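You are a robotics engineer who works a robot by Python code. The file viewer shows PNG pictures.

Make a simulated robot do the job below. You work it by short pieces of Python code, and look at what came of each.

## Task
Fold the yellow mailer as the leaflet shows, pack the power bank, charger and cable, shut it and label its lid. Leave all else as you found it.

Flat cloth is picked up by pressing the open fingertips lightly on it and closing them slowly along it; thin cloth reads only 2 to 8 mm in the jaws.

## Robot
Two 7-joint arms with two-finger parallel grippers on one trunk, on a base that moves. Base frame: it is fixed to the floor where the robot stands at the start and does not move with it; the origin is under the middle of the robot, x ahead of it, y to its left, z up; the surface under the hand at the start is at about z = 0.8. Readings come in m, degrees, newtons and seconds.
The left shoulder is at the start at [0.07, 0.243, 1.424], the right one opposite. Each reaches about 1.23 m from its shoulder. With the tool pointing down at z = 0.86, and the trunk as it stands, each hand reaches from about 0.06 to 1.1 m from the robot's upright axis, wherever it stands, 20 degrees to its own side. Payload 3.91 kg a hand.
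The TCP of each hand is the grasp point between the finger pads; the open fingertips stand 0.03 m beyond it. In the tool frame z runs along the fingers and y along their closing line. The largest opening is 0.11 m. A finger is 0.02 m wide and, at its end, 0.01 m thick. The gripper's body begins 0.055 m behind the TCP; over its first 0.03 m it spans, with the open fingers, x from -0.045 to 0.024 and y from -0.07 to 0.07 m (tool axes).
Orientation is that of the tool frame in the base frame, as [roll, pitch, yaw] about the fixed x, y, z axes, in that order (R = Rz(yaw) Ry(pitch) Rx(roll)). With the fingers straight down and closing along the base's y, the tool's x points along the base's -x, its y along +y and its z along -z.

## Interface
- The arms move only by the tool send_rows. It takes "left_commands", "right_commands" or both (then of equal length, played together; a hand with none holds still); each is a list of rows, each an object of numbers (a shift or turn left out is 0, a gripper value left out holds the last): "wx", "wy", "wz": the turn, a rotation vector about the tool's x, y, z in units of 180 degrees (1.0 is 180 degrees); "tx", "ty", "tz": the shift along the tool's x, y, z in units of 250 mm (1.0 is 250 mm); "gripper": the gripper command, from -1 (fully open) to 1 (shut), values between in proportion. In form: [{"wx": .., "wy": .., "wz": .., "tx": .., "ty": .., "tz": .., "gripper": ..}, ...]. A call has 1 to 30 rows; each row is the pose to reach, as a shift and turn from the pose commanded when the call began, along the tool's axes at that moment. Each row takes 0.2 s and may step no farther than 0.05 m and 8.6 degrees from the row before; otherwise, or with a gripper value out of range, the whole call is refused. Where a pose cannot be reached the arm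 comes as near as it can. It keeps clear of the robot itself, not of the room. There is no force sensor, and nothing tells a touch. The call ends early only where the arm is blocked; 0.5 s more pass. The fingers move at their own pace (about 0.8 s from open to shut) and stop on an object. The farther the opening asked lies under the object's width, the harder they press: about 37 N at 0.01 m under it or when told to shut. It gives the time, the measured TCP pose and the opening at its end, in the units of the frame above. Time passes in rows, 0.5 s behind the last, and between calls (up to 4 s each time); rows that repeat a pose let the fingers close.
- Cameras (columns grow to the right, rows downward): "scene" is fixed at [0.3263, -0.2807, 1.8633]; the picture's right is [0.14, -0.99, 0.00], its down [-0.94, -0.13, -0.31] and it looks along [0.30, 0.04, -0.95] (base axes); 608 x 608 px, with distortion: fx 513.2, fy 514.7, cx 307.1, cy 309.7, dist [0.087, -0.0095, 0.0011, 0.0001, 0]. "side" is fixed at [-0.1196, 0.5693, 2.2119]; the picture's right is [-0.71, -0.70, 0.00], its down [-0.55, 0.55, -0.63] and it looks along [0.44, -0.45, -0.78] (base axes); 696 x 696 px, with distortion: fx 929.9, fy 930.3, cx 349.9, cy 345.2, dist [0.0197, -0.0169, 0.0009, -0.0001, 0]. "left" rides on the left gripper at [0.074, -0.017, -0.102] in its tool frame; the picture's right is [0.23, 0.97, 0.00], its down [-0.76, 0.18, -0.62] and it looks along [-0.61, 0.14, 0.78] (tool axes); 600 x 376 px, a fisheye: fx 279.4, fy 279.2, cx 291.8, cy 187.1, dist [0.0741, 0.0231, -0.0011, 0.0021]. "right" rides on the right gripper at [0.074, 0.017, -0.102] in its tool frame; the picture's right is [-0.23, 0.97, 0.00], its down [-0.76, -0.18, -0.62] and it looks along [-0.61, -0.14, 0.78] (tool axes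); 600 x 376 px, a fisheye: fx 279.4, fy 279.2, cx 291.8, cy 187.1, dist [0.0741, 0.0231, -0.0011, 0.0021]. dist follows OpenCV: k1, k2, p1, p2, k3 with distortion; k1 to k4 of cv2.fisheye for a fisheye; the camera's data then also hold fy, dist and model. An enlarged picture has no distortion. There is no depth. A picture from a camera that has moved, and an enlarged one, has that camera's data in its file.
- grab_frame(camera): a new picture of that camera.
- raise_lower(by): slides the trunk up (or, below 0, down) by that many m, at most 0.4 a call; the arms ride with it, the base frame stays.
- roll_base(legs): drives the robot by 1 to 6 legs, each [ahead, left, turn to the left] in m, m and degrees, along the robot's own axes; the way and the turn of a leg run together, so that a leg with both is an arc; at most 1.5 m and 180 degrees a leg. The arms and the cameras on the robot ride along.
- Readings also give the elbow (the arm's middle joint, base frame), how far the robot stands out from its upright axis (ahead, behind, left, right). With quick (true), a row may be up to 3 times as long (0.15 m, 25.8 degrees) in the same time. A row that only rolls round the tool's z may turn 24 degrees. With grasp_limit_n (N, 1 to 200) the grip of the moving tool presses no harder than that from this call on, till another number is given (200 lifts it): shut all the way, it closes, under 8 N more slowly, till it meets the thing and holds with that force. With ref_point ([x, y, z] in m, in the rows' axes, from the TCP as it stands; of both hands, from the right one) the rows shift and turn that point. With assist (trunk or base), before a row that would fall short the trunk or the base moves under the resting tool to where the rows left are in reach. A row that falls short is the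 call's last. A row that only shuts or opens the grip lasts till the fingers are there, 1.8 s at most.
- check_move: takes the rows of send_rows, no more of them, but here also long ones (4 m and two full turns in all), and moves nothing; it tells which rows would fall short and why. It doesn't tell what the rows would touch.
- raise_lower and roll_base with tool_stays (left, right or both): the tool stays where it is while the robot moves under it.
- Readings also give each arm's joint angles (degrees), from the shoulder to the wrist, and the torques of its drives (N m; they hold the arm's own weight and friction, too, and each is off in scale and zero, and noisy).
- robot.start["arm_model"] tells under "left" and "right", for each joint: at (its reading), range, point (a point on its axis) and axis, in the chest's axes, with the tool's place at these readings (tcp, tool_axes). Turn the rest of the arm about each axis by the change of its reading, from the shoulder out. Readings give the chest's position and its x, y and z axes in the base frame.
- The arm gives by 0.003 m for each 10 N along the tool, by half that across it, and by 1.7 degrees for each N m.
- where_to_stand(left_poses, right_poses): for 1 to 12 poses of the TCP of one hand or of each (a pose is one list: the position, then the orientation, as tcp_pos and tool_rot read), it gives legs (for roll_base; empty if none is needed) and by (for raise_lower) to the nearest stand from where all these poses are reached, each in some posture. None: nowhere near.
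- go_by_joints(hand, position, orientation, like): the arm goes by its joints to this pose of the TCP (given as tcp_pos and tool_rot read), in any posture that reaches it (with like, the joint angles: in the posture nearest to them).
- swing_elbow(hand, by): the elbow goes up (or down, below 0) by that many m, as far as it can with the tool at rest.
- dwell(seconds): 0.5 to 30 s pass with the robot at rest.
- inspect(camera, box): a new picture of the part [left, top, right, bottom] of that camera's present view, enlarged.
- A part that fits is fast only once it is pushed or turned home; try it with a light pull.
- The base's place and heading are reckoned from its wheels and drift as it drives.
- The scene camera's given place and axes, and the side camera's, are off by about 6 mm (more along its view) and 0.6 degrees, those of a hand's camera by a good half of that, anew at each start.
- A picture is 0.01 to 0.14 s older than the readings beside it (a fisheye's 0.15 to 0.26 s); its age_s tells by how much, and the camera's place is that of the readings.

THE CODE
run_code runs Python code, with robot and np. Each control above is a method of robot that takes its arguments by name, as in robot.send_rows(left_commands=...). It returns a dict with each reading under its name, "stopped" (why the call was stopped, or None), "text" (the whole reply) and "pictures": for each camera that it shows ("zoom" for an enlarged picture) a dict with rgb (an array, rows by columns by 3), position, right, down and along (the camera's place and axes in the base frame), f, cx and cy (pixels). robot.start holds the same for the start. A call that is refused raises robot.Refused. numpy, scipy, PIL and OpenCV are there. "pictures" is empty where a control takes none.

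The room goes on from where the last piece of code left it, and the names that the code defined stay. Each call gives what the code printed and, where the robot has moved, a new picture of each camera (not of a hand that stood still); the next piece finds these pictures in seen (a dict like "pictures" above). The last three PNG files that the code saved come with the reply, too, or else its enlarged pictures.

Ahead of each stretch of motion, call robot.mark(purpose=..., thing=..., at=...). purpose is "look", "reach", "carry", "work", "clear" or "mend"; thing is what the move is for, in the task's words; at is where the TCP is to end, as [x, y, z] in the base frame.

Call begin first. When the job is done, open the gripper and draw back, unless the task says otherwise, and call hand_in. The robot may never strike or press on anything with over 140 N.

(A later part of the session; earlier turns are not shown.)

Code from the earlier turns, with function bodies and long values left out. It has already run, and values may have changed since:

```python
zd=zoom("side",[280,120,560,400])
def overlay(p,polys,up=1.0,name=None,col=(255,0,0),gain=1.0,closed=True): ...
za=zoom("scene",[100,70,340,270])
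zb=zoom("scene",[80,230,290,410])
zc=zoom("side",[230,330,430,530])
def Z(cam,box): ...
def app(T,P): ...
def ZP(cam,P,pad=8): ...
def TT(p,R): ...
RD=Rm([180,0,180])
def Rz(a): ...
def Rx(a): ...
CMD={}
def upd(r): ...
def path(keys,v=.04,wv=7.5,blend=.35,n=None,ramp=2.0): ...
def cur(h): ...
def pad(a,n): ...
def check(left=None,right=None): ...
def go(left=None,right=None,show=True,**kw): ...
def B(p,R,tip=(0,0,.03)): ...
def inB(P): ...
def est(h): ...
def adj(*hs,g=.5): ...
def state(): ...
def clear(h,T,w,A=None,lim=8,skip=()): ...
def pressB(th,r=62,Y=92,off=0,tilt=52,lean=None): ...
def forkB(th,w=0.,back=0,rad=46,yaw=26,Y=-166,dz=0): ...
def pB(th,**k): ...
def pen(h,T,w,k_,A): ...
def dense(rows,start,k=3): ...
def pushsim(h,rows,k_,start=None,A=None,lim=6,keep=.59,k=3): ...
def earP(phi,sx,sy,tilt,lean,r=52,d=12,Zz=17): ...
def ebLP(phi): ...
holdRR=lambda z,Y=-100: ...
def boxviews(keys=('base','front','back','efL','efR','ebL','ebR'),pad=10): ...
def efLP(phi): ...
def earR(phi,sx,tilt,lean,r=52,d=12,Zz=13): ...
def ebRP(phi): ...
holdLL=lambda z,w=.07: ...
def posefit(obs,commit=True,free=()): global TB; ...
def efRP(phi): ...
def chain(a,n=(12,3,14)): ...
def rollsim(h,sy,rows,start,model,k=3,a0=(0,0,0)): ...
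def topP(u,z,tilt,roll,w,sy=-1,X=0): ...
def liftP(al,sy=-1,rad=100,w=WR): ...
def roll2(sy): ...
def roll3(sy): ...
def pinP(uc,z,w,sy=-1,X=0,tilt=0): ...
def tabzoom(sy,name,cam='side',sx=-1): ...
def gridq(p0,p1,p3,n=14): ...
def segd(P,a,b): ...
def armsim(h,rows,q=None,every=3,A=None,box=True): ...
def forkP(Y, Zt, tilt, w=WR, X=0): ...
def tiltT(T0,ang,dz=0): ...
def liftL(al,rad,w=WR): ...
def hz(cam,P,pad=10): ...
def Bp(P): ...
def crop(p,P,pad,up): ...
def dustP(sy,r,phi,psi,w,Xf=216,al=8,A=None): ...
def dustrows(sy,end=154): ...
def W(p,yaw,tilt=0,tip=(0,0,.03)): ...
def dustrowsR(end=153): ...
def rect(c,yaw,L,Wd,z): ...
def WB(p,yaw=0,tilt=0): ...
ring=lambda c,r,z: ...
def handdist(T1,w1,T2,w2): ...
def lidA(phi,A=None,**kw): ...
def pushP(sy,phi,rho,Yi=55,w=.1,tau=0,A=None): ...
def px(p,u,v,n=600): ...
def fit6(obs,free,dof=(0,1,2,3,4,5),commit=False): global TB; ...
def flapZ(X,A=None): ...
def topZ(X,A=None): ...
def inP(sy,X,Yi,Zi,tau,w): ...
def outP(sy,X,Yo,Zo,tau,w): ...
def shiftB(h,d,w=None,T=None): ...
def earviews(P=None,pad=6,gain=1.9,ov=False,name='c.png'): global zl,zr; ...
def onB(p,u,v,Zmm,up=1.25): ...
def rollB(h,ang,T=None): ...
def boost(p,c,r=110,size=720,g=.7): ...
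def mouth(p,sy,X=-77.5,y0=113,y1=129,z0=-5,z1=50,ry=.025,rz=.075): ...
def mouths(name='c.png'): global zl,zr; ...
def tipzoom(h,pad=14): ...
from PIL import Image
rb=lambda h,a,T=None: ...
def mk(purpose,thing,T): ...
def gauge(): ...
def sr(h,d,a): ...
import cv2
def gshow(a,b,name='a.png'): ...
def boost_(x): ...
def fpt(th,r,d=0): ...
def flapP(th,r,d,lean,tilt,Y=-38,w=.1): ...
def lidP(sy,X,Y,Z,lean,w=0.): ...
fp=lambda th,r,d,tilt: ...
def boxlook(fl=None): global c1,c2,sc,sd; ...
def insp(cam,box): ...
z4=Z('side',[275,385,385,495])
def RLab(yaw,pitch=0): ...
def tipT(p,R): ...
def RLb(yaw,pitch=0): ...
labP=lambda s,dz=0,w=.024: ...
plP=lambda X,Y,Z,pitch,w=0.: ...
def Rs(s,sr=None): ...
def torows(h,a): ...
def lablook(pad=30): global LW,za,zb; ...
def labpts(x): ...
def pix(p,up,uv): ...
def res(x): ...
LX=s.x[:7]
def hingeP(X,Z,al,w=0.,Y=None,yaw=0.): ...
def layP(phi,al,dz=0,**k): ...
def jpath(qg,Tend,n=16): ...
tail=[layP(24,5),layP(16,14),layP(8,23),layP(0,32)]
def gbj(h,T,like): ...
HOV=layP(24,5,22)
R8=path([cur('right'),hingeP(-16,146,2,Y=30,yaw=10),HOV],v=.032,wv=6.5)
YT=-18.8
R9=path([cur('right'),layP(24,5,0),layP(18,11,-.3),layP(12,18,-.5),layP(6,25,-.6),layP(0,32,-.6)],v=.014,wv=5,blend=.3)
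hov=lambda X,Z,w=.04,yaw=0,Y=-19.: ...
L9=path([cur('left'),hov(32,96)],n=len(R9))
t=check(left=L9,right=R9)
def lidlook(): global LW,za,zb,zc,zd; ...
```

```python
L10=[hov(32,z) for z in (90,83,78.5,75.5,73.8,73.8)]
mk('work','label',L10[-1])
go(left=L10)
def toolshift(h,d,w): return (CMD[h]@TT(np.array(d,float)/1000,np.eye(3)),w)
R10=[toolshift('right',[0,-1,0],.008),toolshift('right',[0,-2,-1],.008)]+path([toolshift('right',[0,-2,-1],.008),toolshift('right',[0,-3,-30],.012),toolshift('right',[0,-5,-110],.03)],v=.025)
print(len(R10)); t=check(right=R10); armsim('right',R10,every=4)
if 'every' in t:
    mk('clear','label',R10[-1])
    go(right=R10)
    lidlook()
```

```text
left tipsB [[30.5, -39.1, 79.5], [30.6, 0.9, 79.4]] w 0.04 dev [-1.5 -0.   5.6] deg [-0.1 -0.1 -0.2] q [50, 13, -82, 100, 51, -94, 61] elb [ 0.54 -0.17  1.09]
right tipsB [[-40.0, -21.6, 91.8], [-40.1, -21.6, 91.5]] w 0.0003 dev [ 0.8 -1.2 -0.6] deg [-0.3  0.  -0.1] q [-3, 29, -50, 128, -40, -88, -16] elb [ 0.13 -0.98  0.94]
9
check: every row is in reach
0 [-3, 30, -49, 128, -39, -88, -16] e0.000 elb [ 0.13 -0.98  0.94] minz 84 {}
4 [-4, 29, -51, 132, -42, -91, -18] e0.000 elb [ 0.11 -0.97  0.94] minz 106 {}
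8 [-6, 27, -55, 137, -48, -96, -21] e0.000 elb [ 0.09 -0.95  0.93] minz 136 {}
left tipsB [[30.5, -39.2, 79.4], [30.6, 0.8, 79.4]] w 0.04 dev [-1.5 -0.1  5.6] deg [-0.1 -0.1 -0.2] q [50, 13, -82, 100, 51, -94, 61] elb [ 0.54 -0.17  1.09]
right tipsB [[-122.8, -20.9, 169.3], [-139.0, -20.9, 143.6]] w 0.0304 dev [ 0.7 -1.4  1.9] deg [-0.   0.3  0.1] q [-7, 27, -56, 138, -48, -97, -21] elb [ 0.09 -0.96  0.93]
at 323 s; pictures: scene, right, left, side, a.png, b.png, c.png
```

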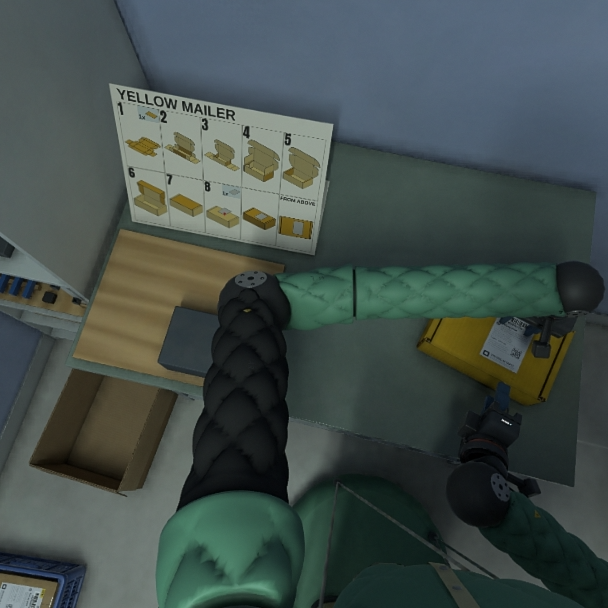

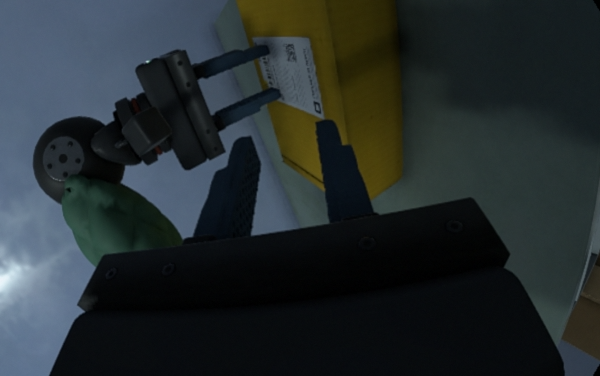

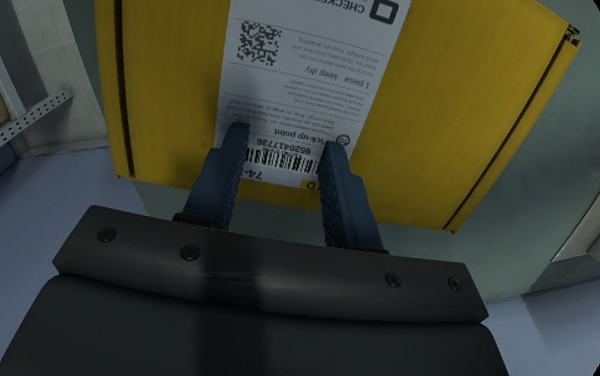

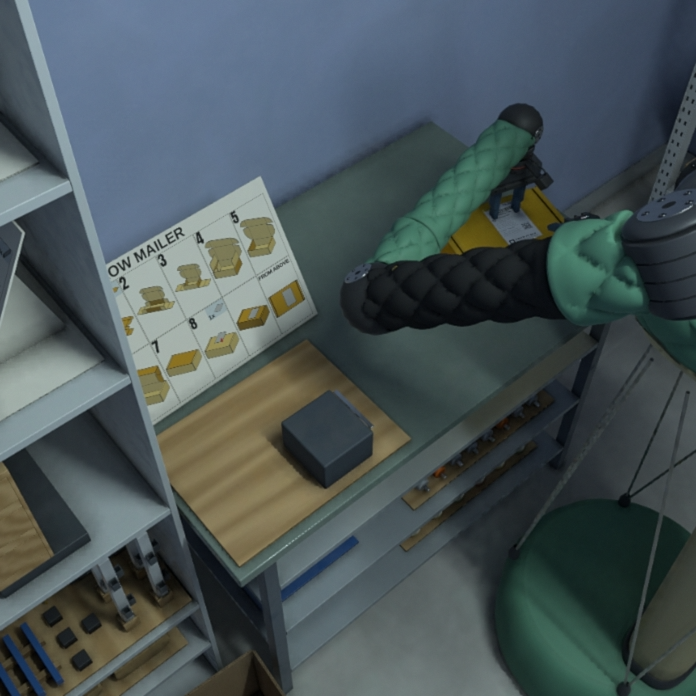

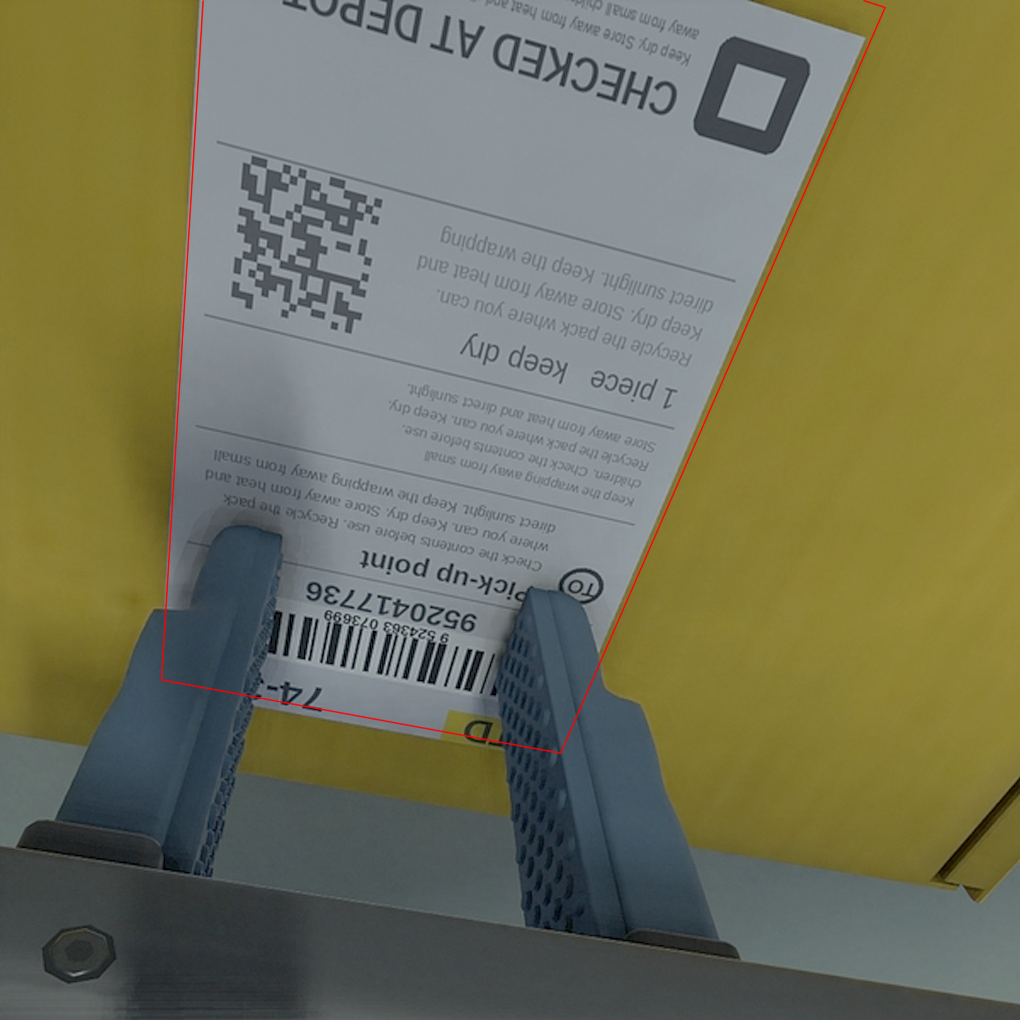

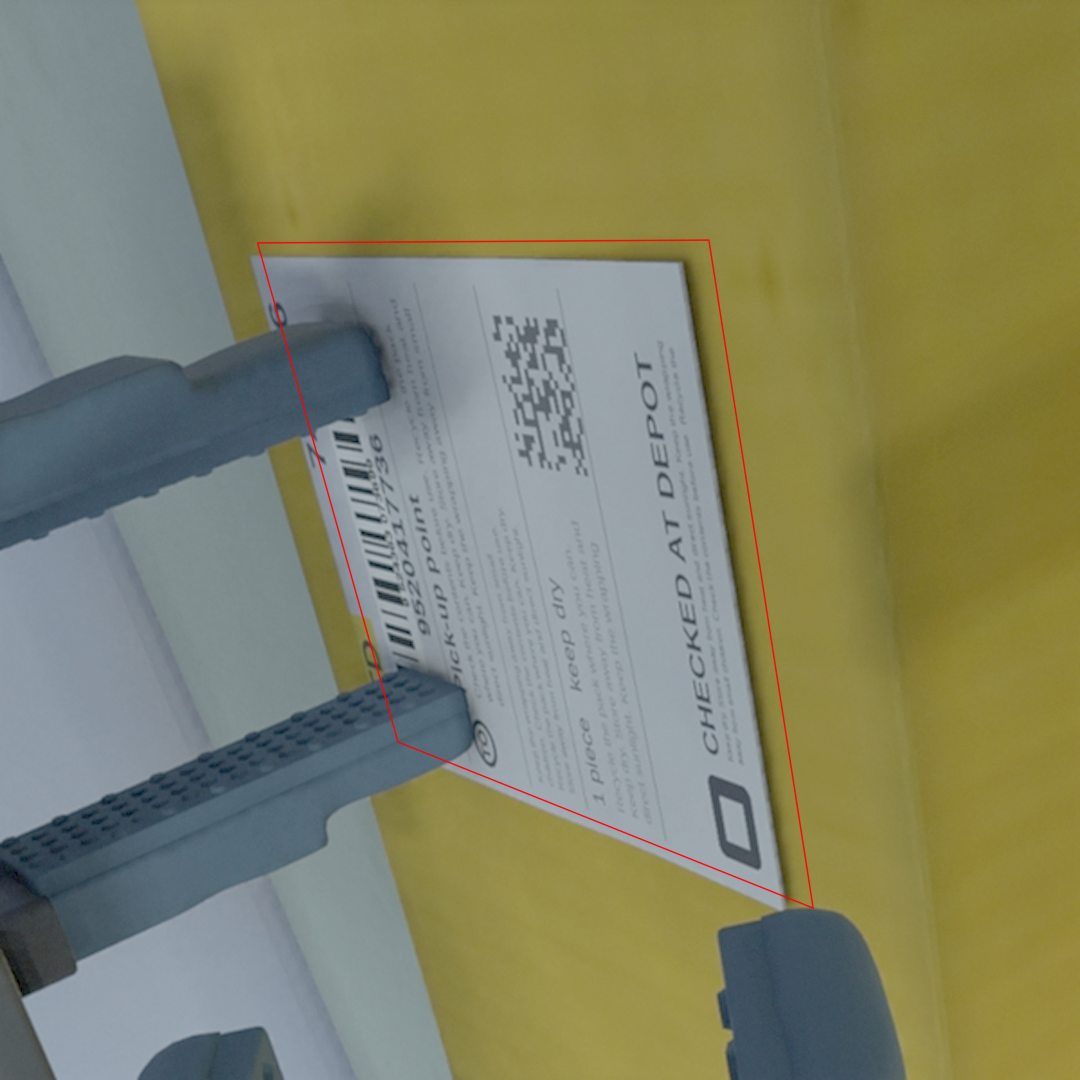

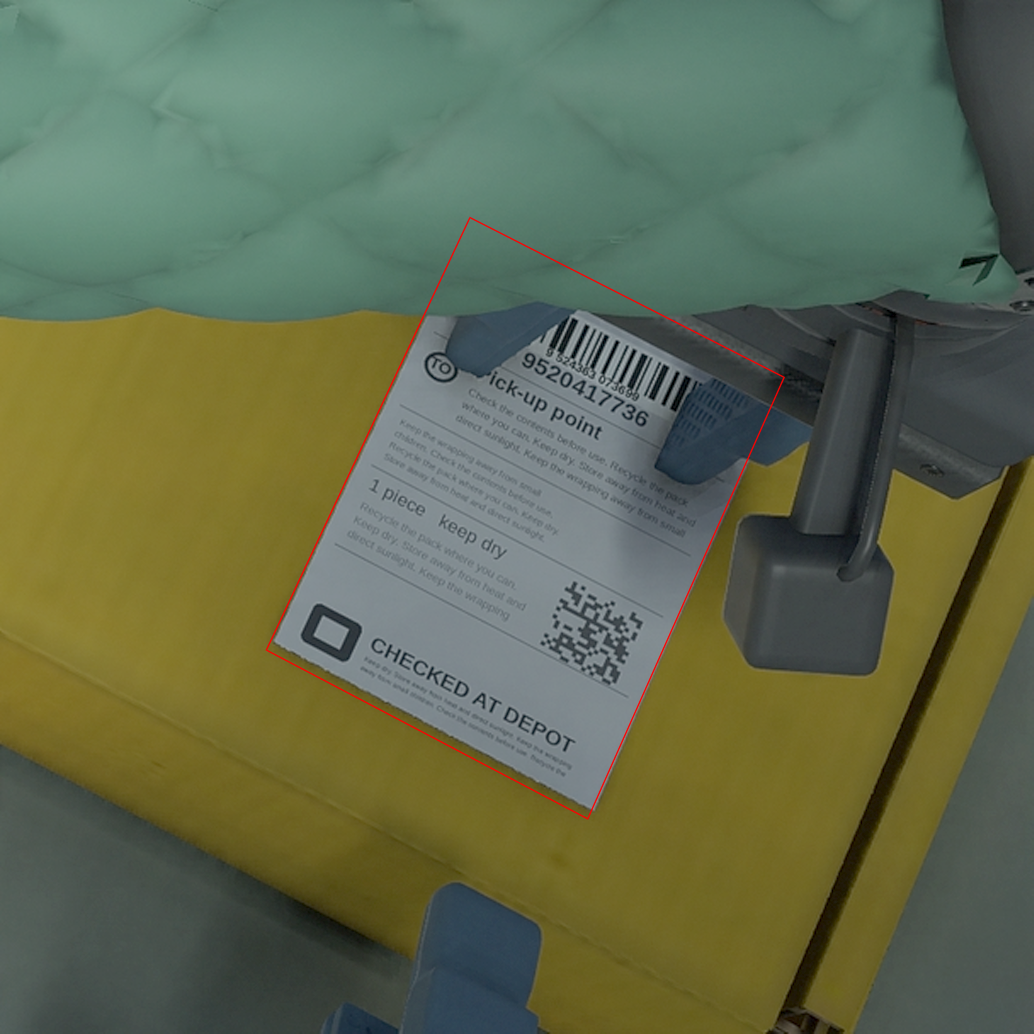

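```python
L11=[hov(32,82),hov(22,90),hov(-4,93),hov(-30,91),hov(-41,85),hov(-41,79),hov(-41,75.5),hov(-41,74.3),hov(-41,74.3)]
L12=[hov(-41,82),hov(-36,92,.025),hov(-22,96,.004),hov(-6,95,.004),hov(2,90,.004),hov(3,83,.004),hov(3,78,.004),hov(3,74.5,.004),hov(3,74.3,.004),hov(3,74.3,.004)]
Rend=(B([-165,-120,140],RLb(10,15)),.09)
R11=path([cur('right'),Rend],n=8)
print([handdist(*a,*b)[0] for a,b in zip(L11,pad(R11,len(L11)))]); armsim('right',R11,every=4); print([clear('right',T,w,lim=30) for T,w in R11])
t=check(left=L11+L12,right=R11)
if 'every' in t:
    mk('work','label',L12[-1])
    go(left=L11+L12,right=R11,grasp_limit_n=200)
    lidlook()
```

```text
[68, 66, 52, 37, 35, 46, 56, 59, 59]
0 [-7, 28, -55, 137, -48, -95, -20] e0.000 elb [ 0.09 -0.96  0.94] minz 134 {}
4 [-13, 41, -58, 139, -60, -85, -9] e0.000 elb [ 0.05 -1.06  1.  ] minz 105 {}
7 [-15, 47, -60, 138, -68, -81, -1] e0.000 elb [ 0.04 -1.1   1.04] minz 89 {}
[[], [], [], [], [], [], [], []]
check: every row is in reach
left tipsB [[1.8, -21.1, 79.9], [1.8, -17.0, 79.9]] w 0.0041 dev [-1.3 -0.   5.6] deg [ 0.  -0.1 -0.2] q [49, 15, -82, 104, 50, -95, 63] elb [ 0.54 -0.15  1.08]
right tipsB [[-153.6, -120.1, 184.4], [-176.9, -124.4, 97.6]] w 0.09 dev [-0.2 -2.3  1.1] deg [-0.1  0.2  0.2] q [-15, 47, -61, 138, -69, -82, -2] elb [ 0.04 -1.11  1.04]
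at 327 s; pictures: scene, right, left, side, a.png, b.png, c.png
```

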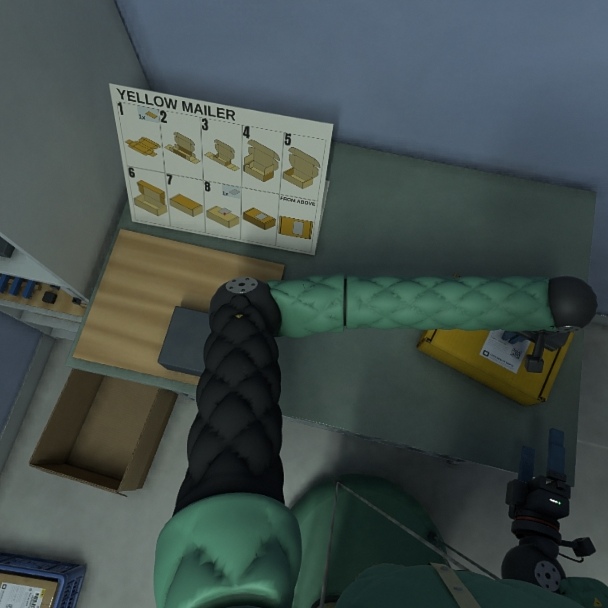

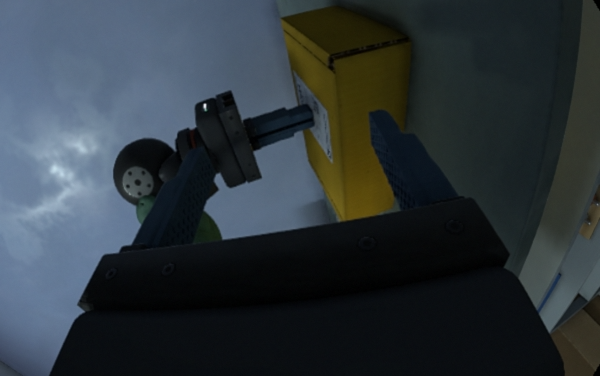

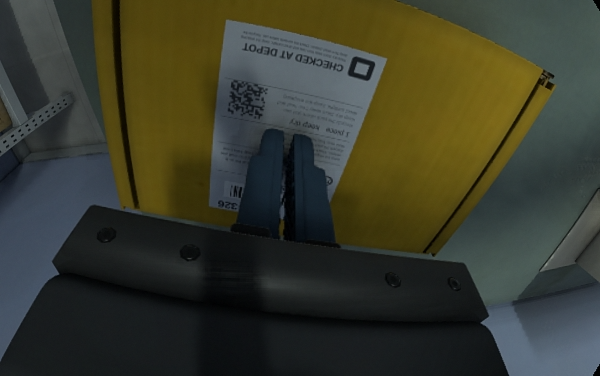

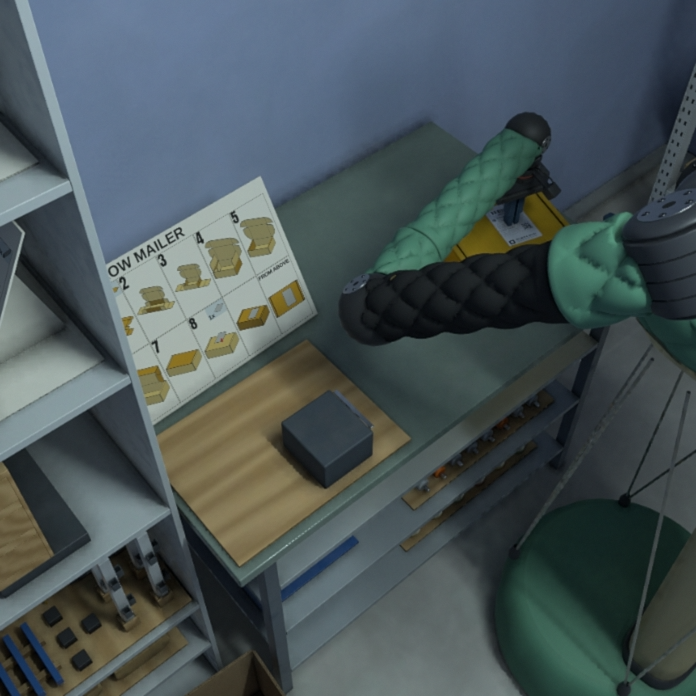

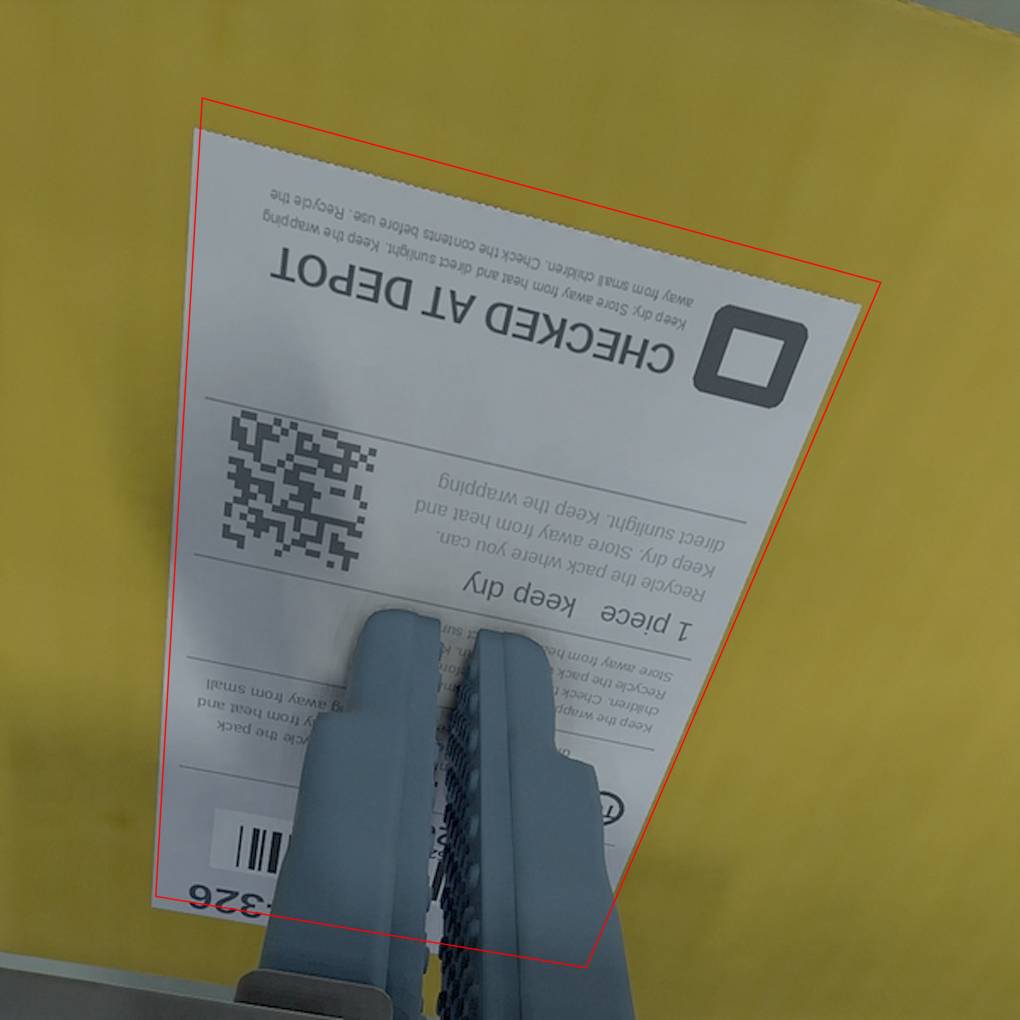

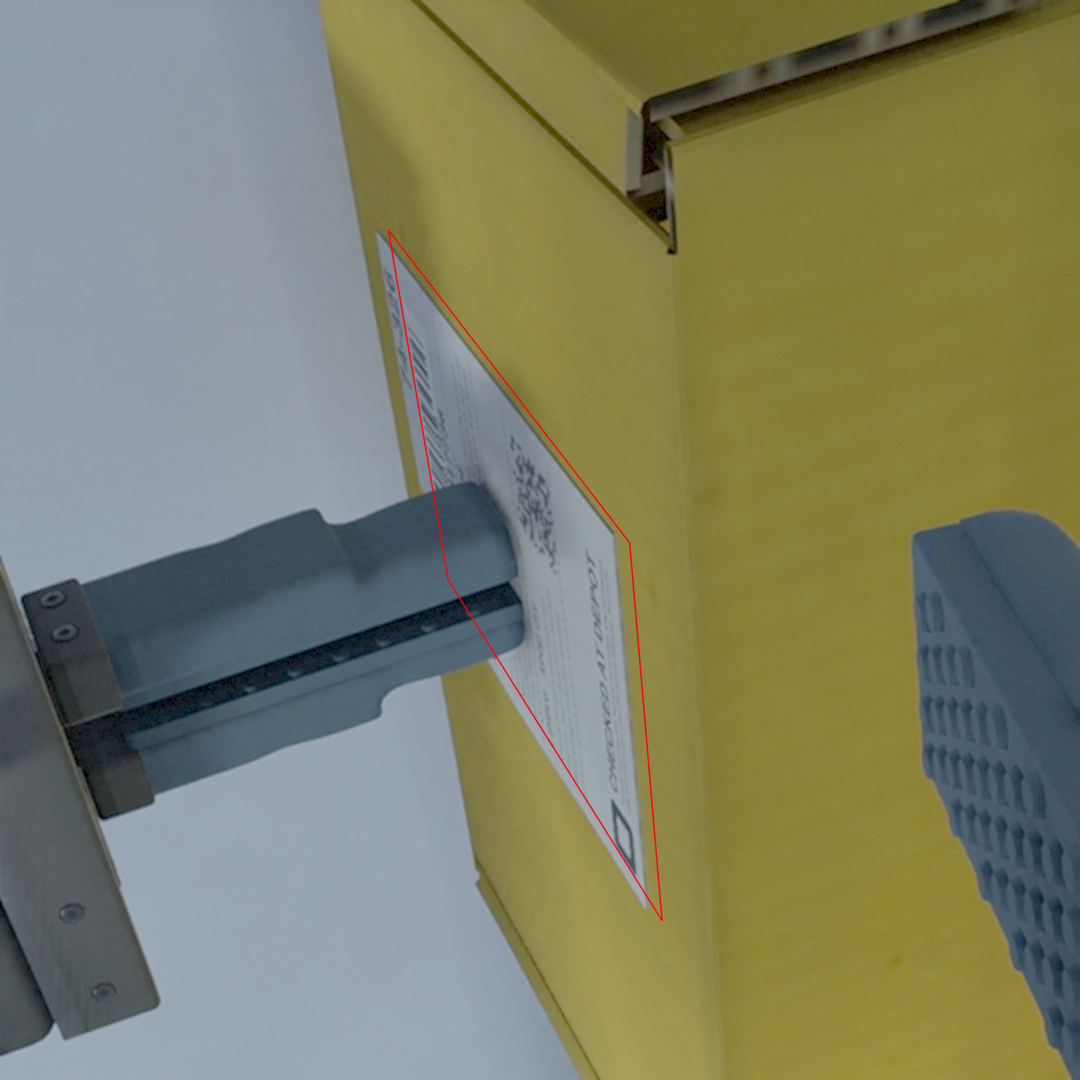

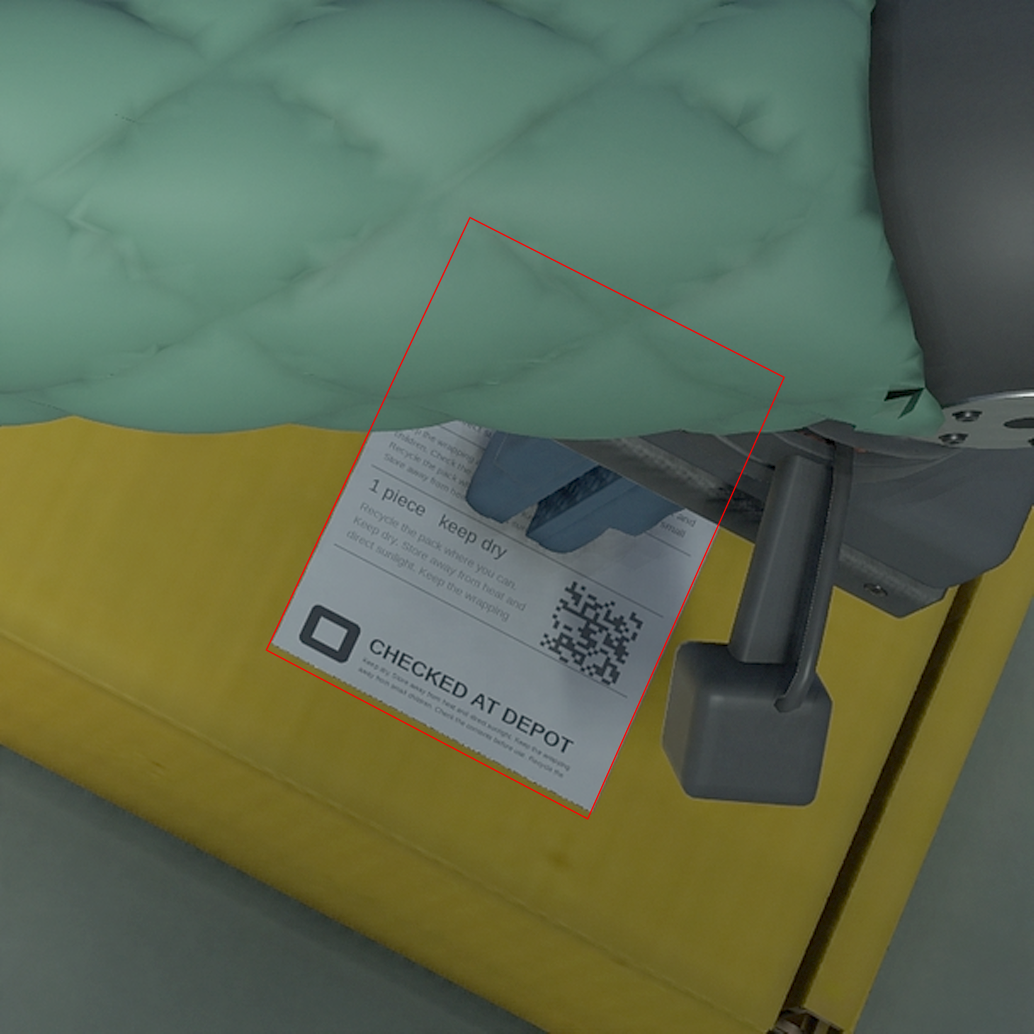

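```python
L13=path([cur('left'),hov(3,112,.01),(B([-40,170,215],Rx(-12)@RD),.1)],v=.04)
armsim('left',L13,every=3); print(min(handdist(*a,CMD['right'],.09)[0] for a in L13))
t=check(left=L13)
if 'every' in t:
    mk('clear','mailer',L13[-1])
    go(left=L13)
    P=np.array([[-85,130,0],[85,130,80],[85,-130,80],[-85,-130,0]],float)
    sc=ZP('scene',Bp(P),8); sd=ZP('side',Bp(P),8)
    Image.fromarray(overlay(sc,[],2,gain=1.6)).save('a.png'); Image.fromarray(overlay(sd,[],1.6,gain=1.6)).save('b.png')
    zb=hz('right',Bp([[-82,-126,0],[-82,-126,80],[78,-126,80],[-82,60,78]]),8); Image.fromarray(overlay(zb,[],1.8,gain=2.2)).save('c.png')
```

```text
0 [49, 14, -82, 102, 51, -96, 62] e0.000 elb [ 0.54 -0.16  1.08] minz 86 {}
3 [51, 22, -76, 111, 57, -96, 60] e0.000 elb [ 0.53 -0.08  1.1 ] minz 148 {}
6 [51, 33, -69, 117, 66, -94, 54] e0.000 elb [0.5  0.02 1.13] minz 191 {}
8 [51, 37, -67, 119, 69, -93, 52] e0.000 elb [0.49 0.05 1.15] minz 205 {}
85
check: every row is in reach
left tipsB [[-41.3, 120.9, 226.6], [-41.0, 218.9, 205.5]] w 0.1002 dev [-1.2 -0.   1. ] deg [-0.1 -0.2 -0.1] q [50, 38, -67, 120, 69, -92, 53] elb [0.49 0.05 1.15]
right tipsB [[-153.5, -119.7, 184.6], [-176.7, -124.0, 97.7]] w 0.09 dev [-0.1 -1.9  1.3] deg [-0.1  0.2  0.2] q [-16, 47, -61, 138, -69, -82, -2] elb [ 0.04 -1.11  1.04]
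at 329 s; pictures: scene, left, side, a.png, b.png, c.png
```

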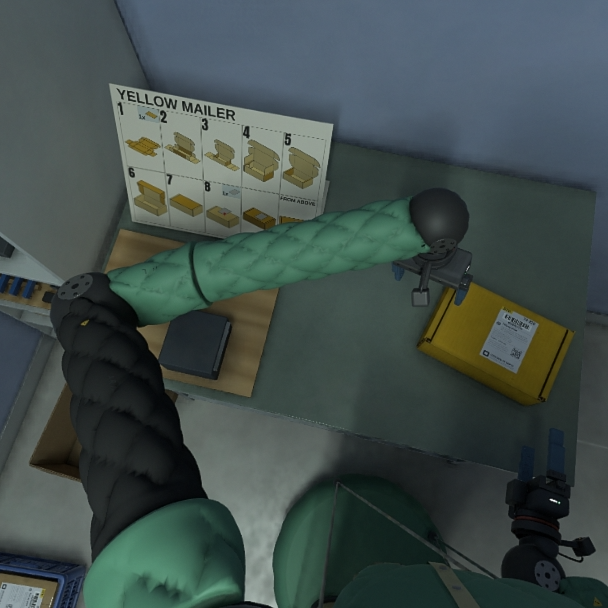

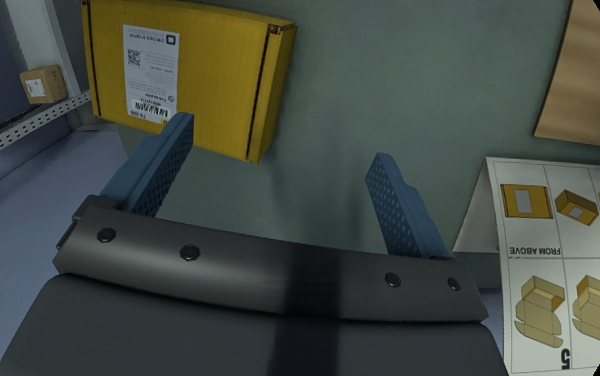

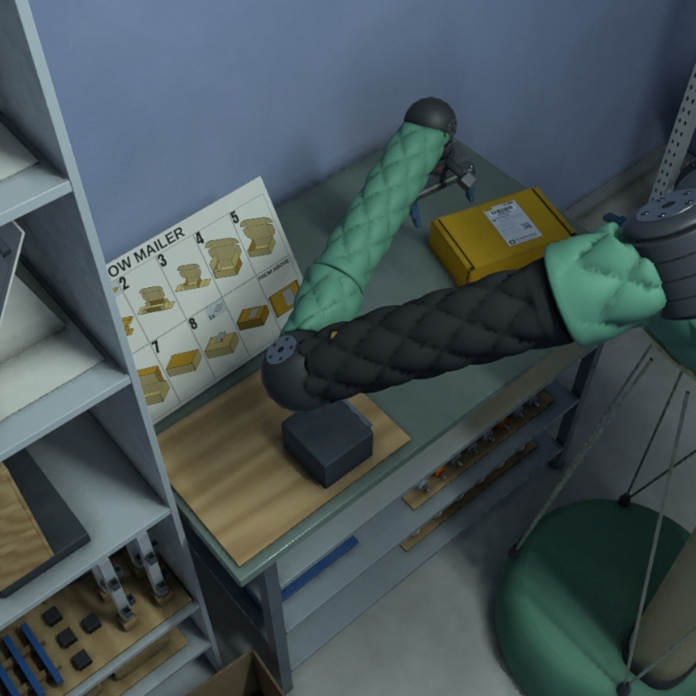

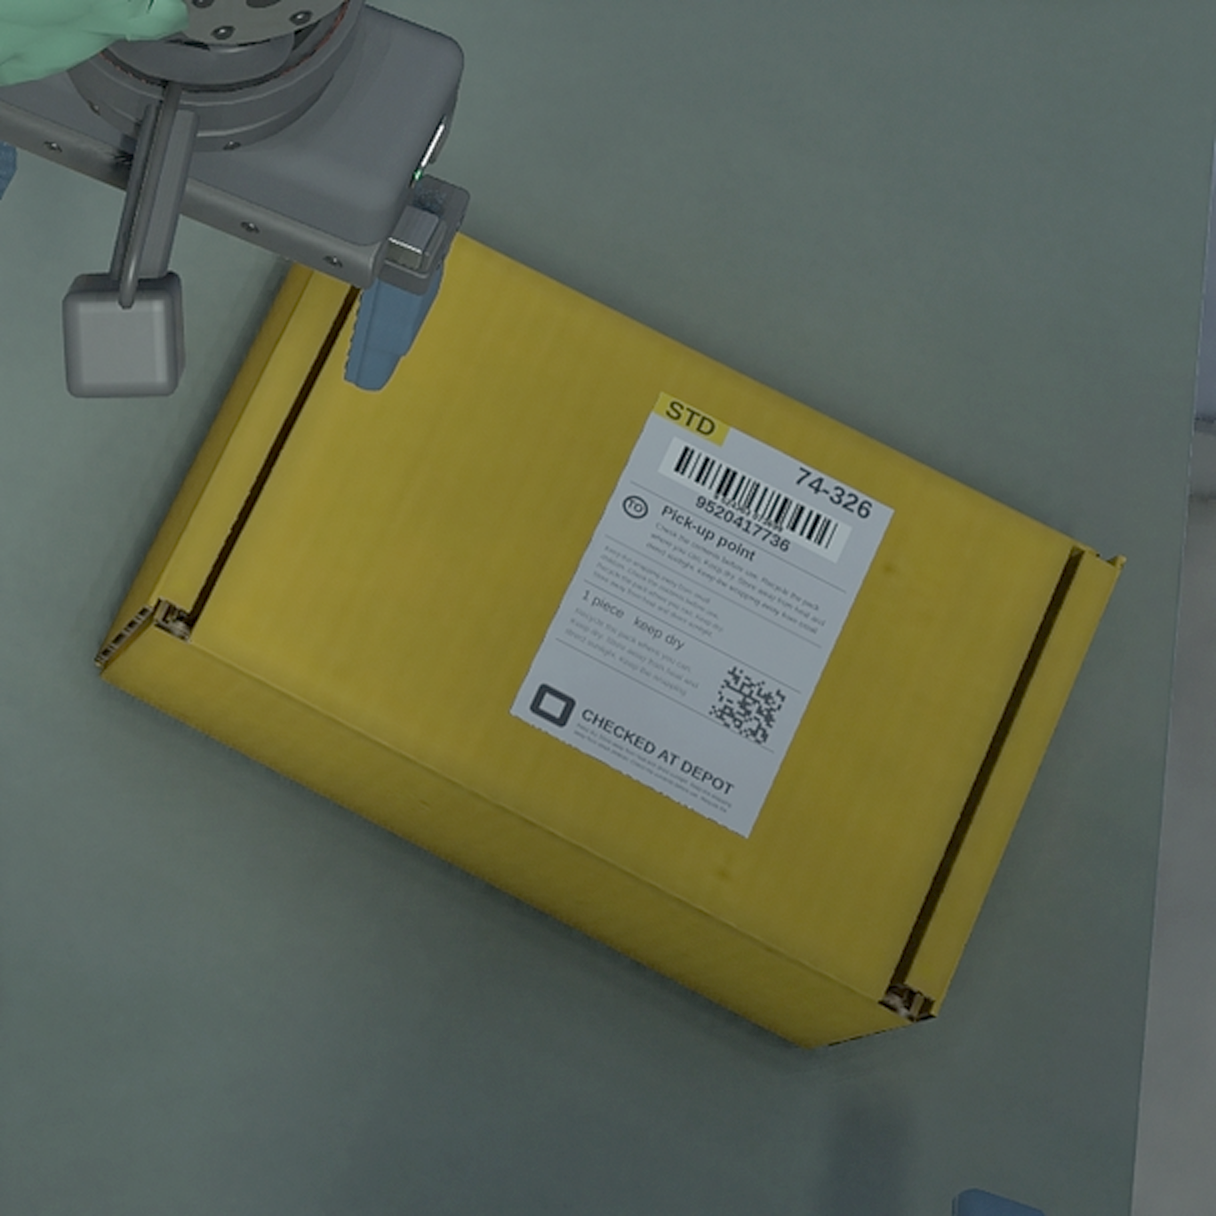

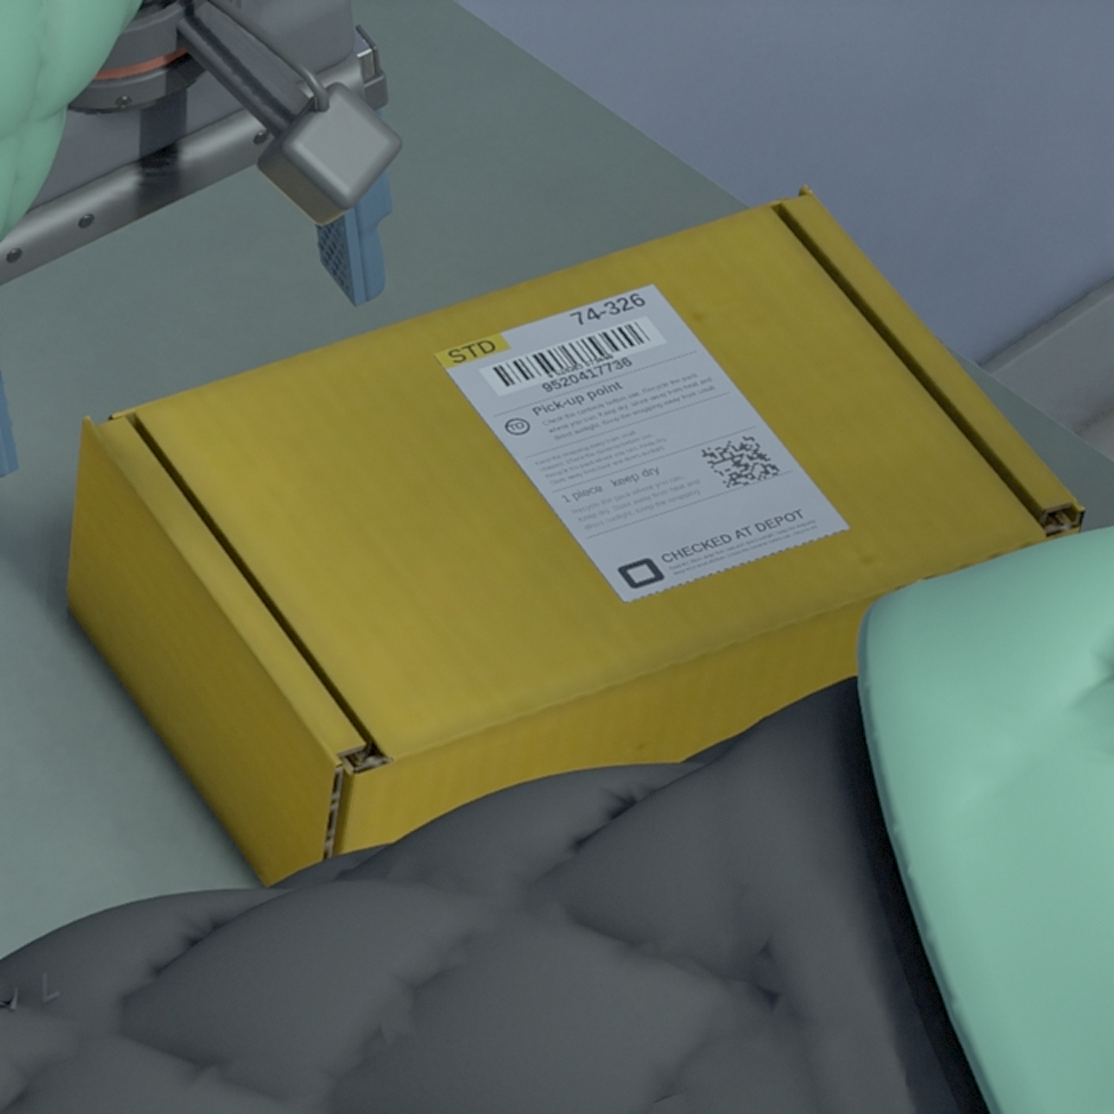

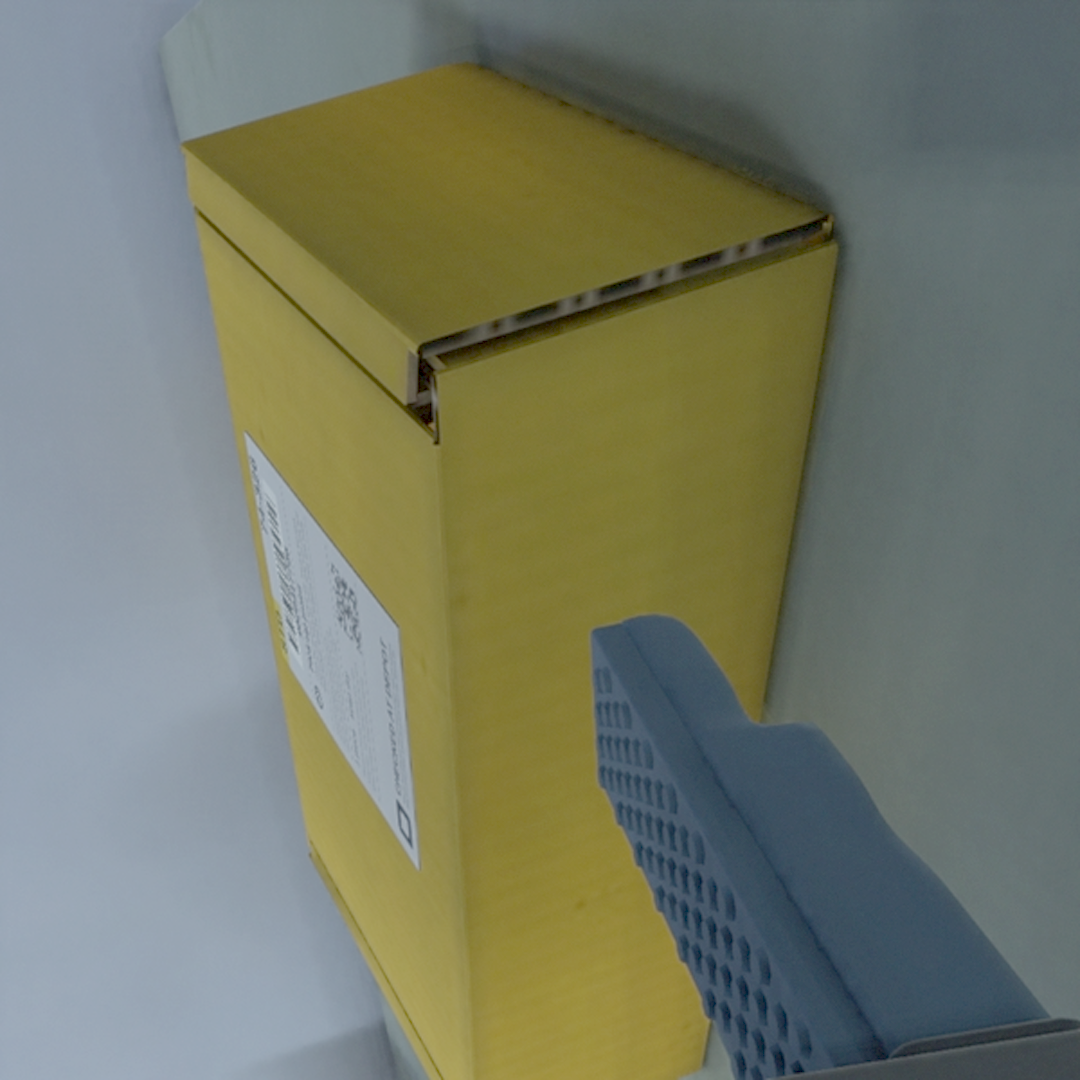

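```python
H=cv2.getPerspectiveTransform(np.float32([[85,417],[806,186],[1084,509],[336,765]]),np.float32([[78,126],[78,-126],[-78,-126],[-78,126]]))
L=cv2.perspectiveTransform(np.float32([[[433,353],[654,284],[849,528],[625,602]]]),H)[0]; print(np.round(L.astype(float),1).tolist(),np.round(L.mean(0),1))
r=robot.dwell(seconds=3); upd(r)
sc2=ZP('scene',Bp(P),8)
g=lambda p:cv2.GaussianBlur(p['rgb'].astype(np.float32).mean(2),(0,0),1.5)
d=np.abs(g(sc2)/g(sc2).mean()-g(sc)/g(sc).mean())[150:,120:]; print('change',round(float(d.max()),3),round(float(d.mean()),4))
s0=robot.start['pictures']; n1=robot.grab_frame(camera='scene')['pictures']['scene']; n2=robot.grab_frame(camera='side')['pictures']['side']
b_=lambda x:np.clip(255*(x/255.)**(1/1.5),0,255).astype(np.uint8)
Image.fromarray(np.hstack([b_(s0['scene']['rgb']),b_(n1['rgb'])])).save('a.png')
Image.fromarray(np.hstack([b_(s0['side']['rgb']),b_(n2['rgb'])])).save('b.png')
z5=Z('side',[275,385,385,495]); Image.fromarray(np.hstack([overlay(z4,[],1,gain=1.6),overlay(z5,[],1,gain=1.6)])).save('c.png')
```

```text
[[59.6, 17.0], [58.7, -59.9], [-56.3, -58.2], [-55.6, 17.7]] [  1.6 -20.8]
change 0.116 0.0067
at 332 s; pictures: scene, side, a.png, b.png, c.png
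```

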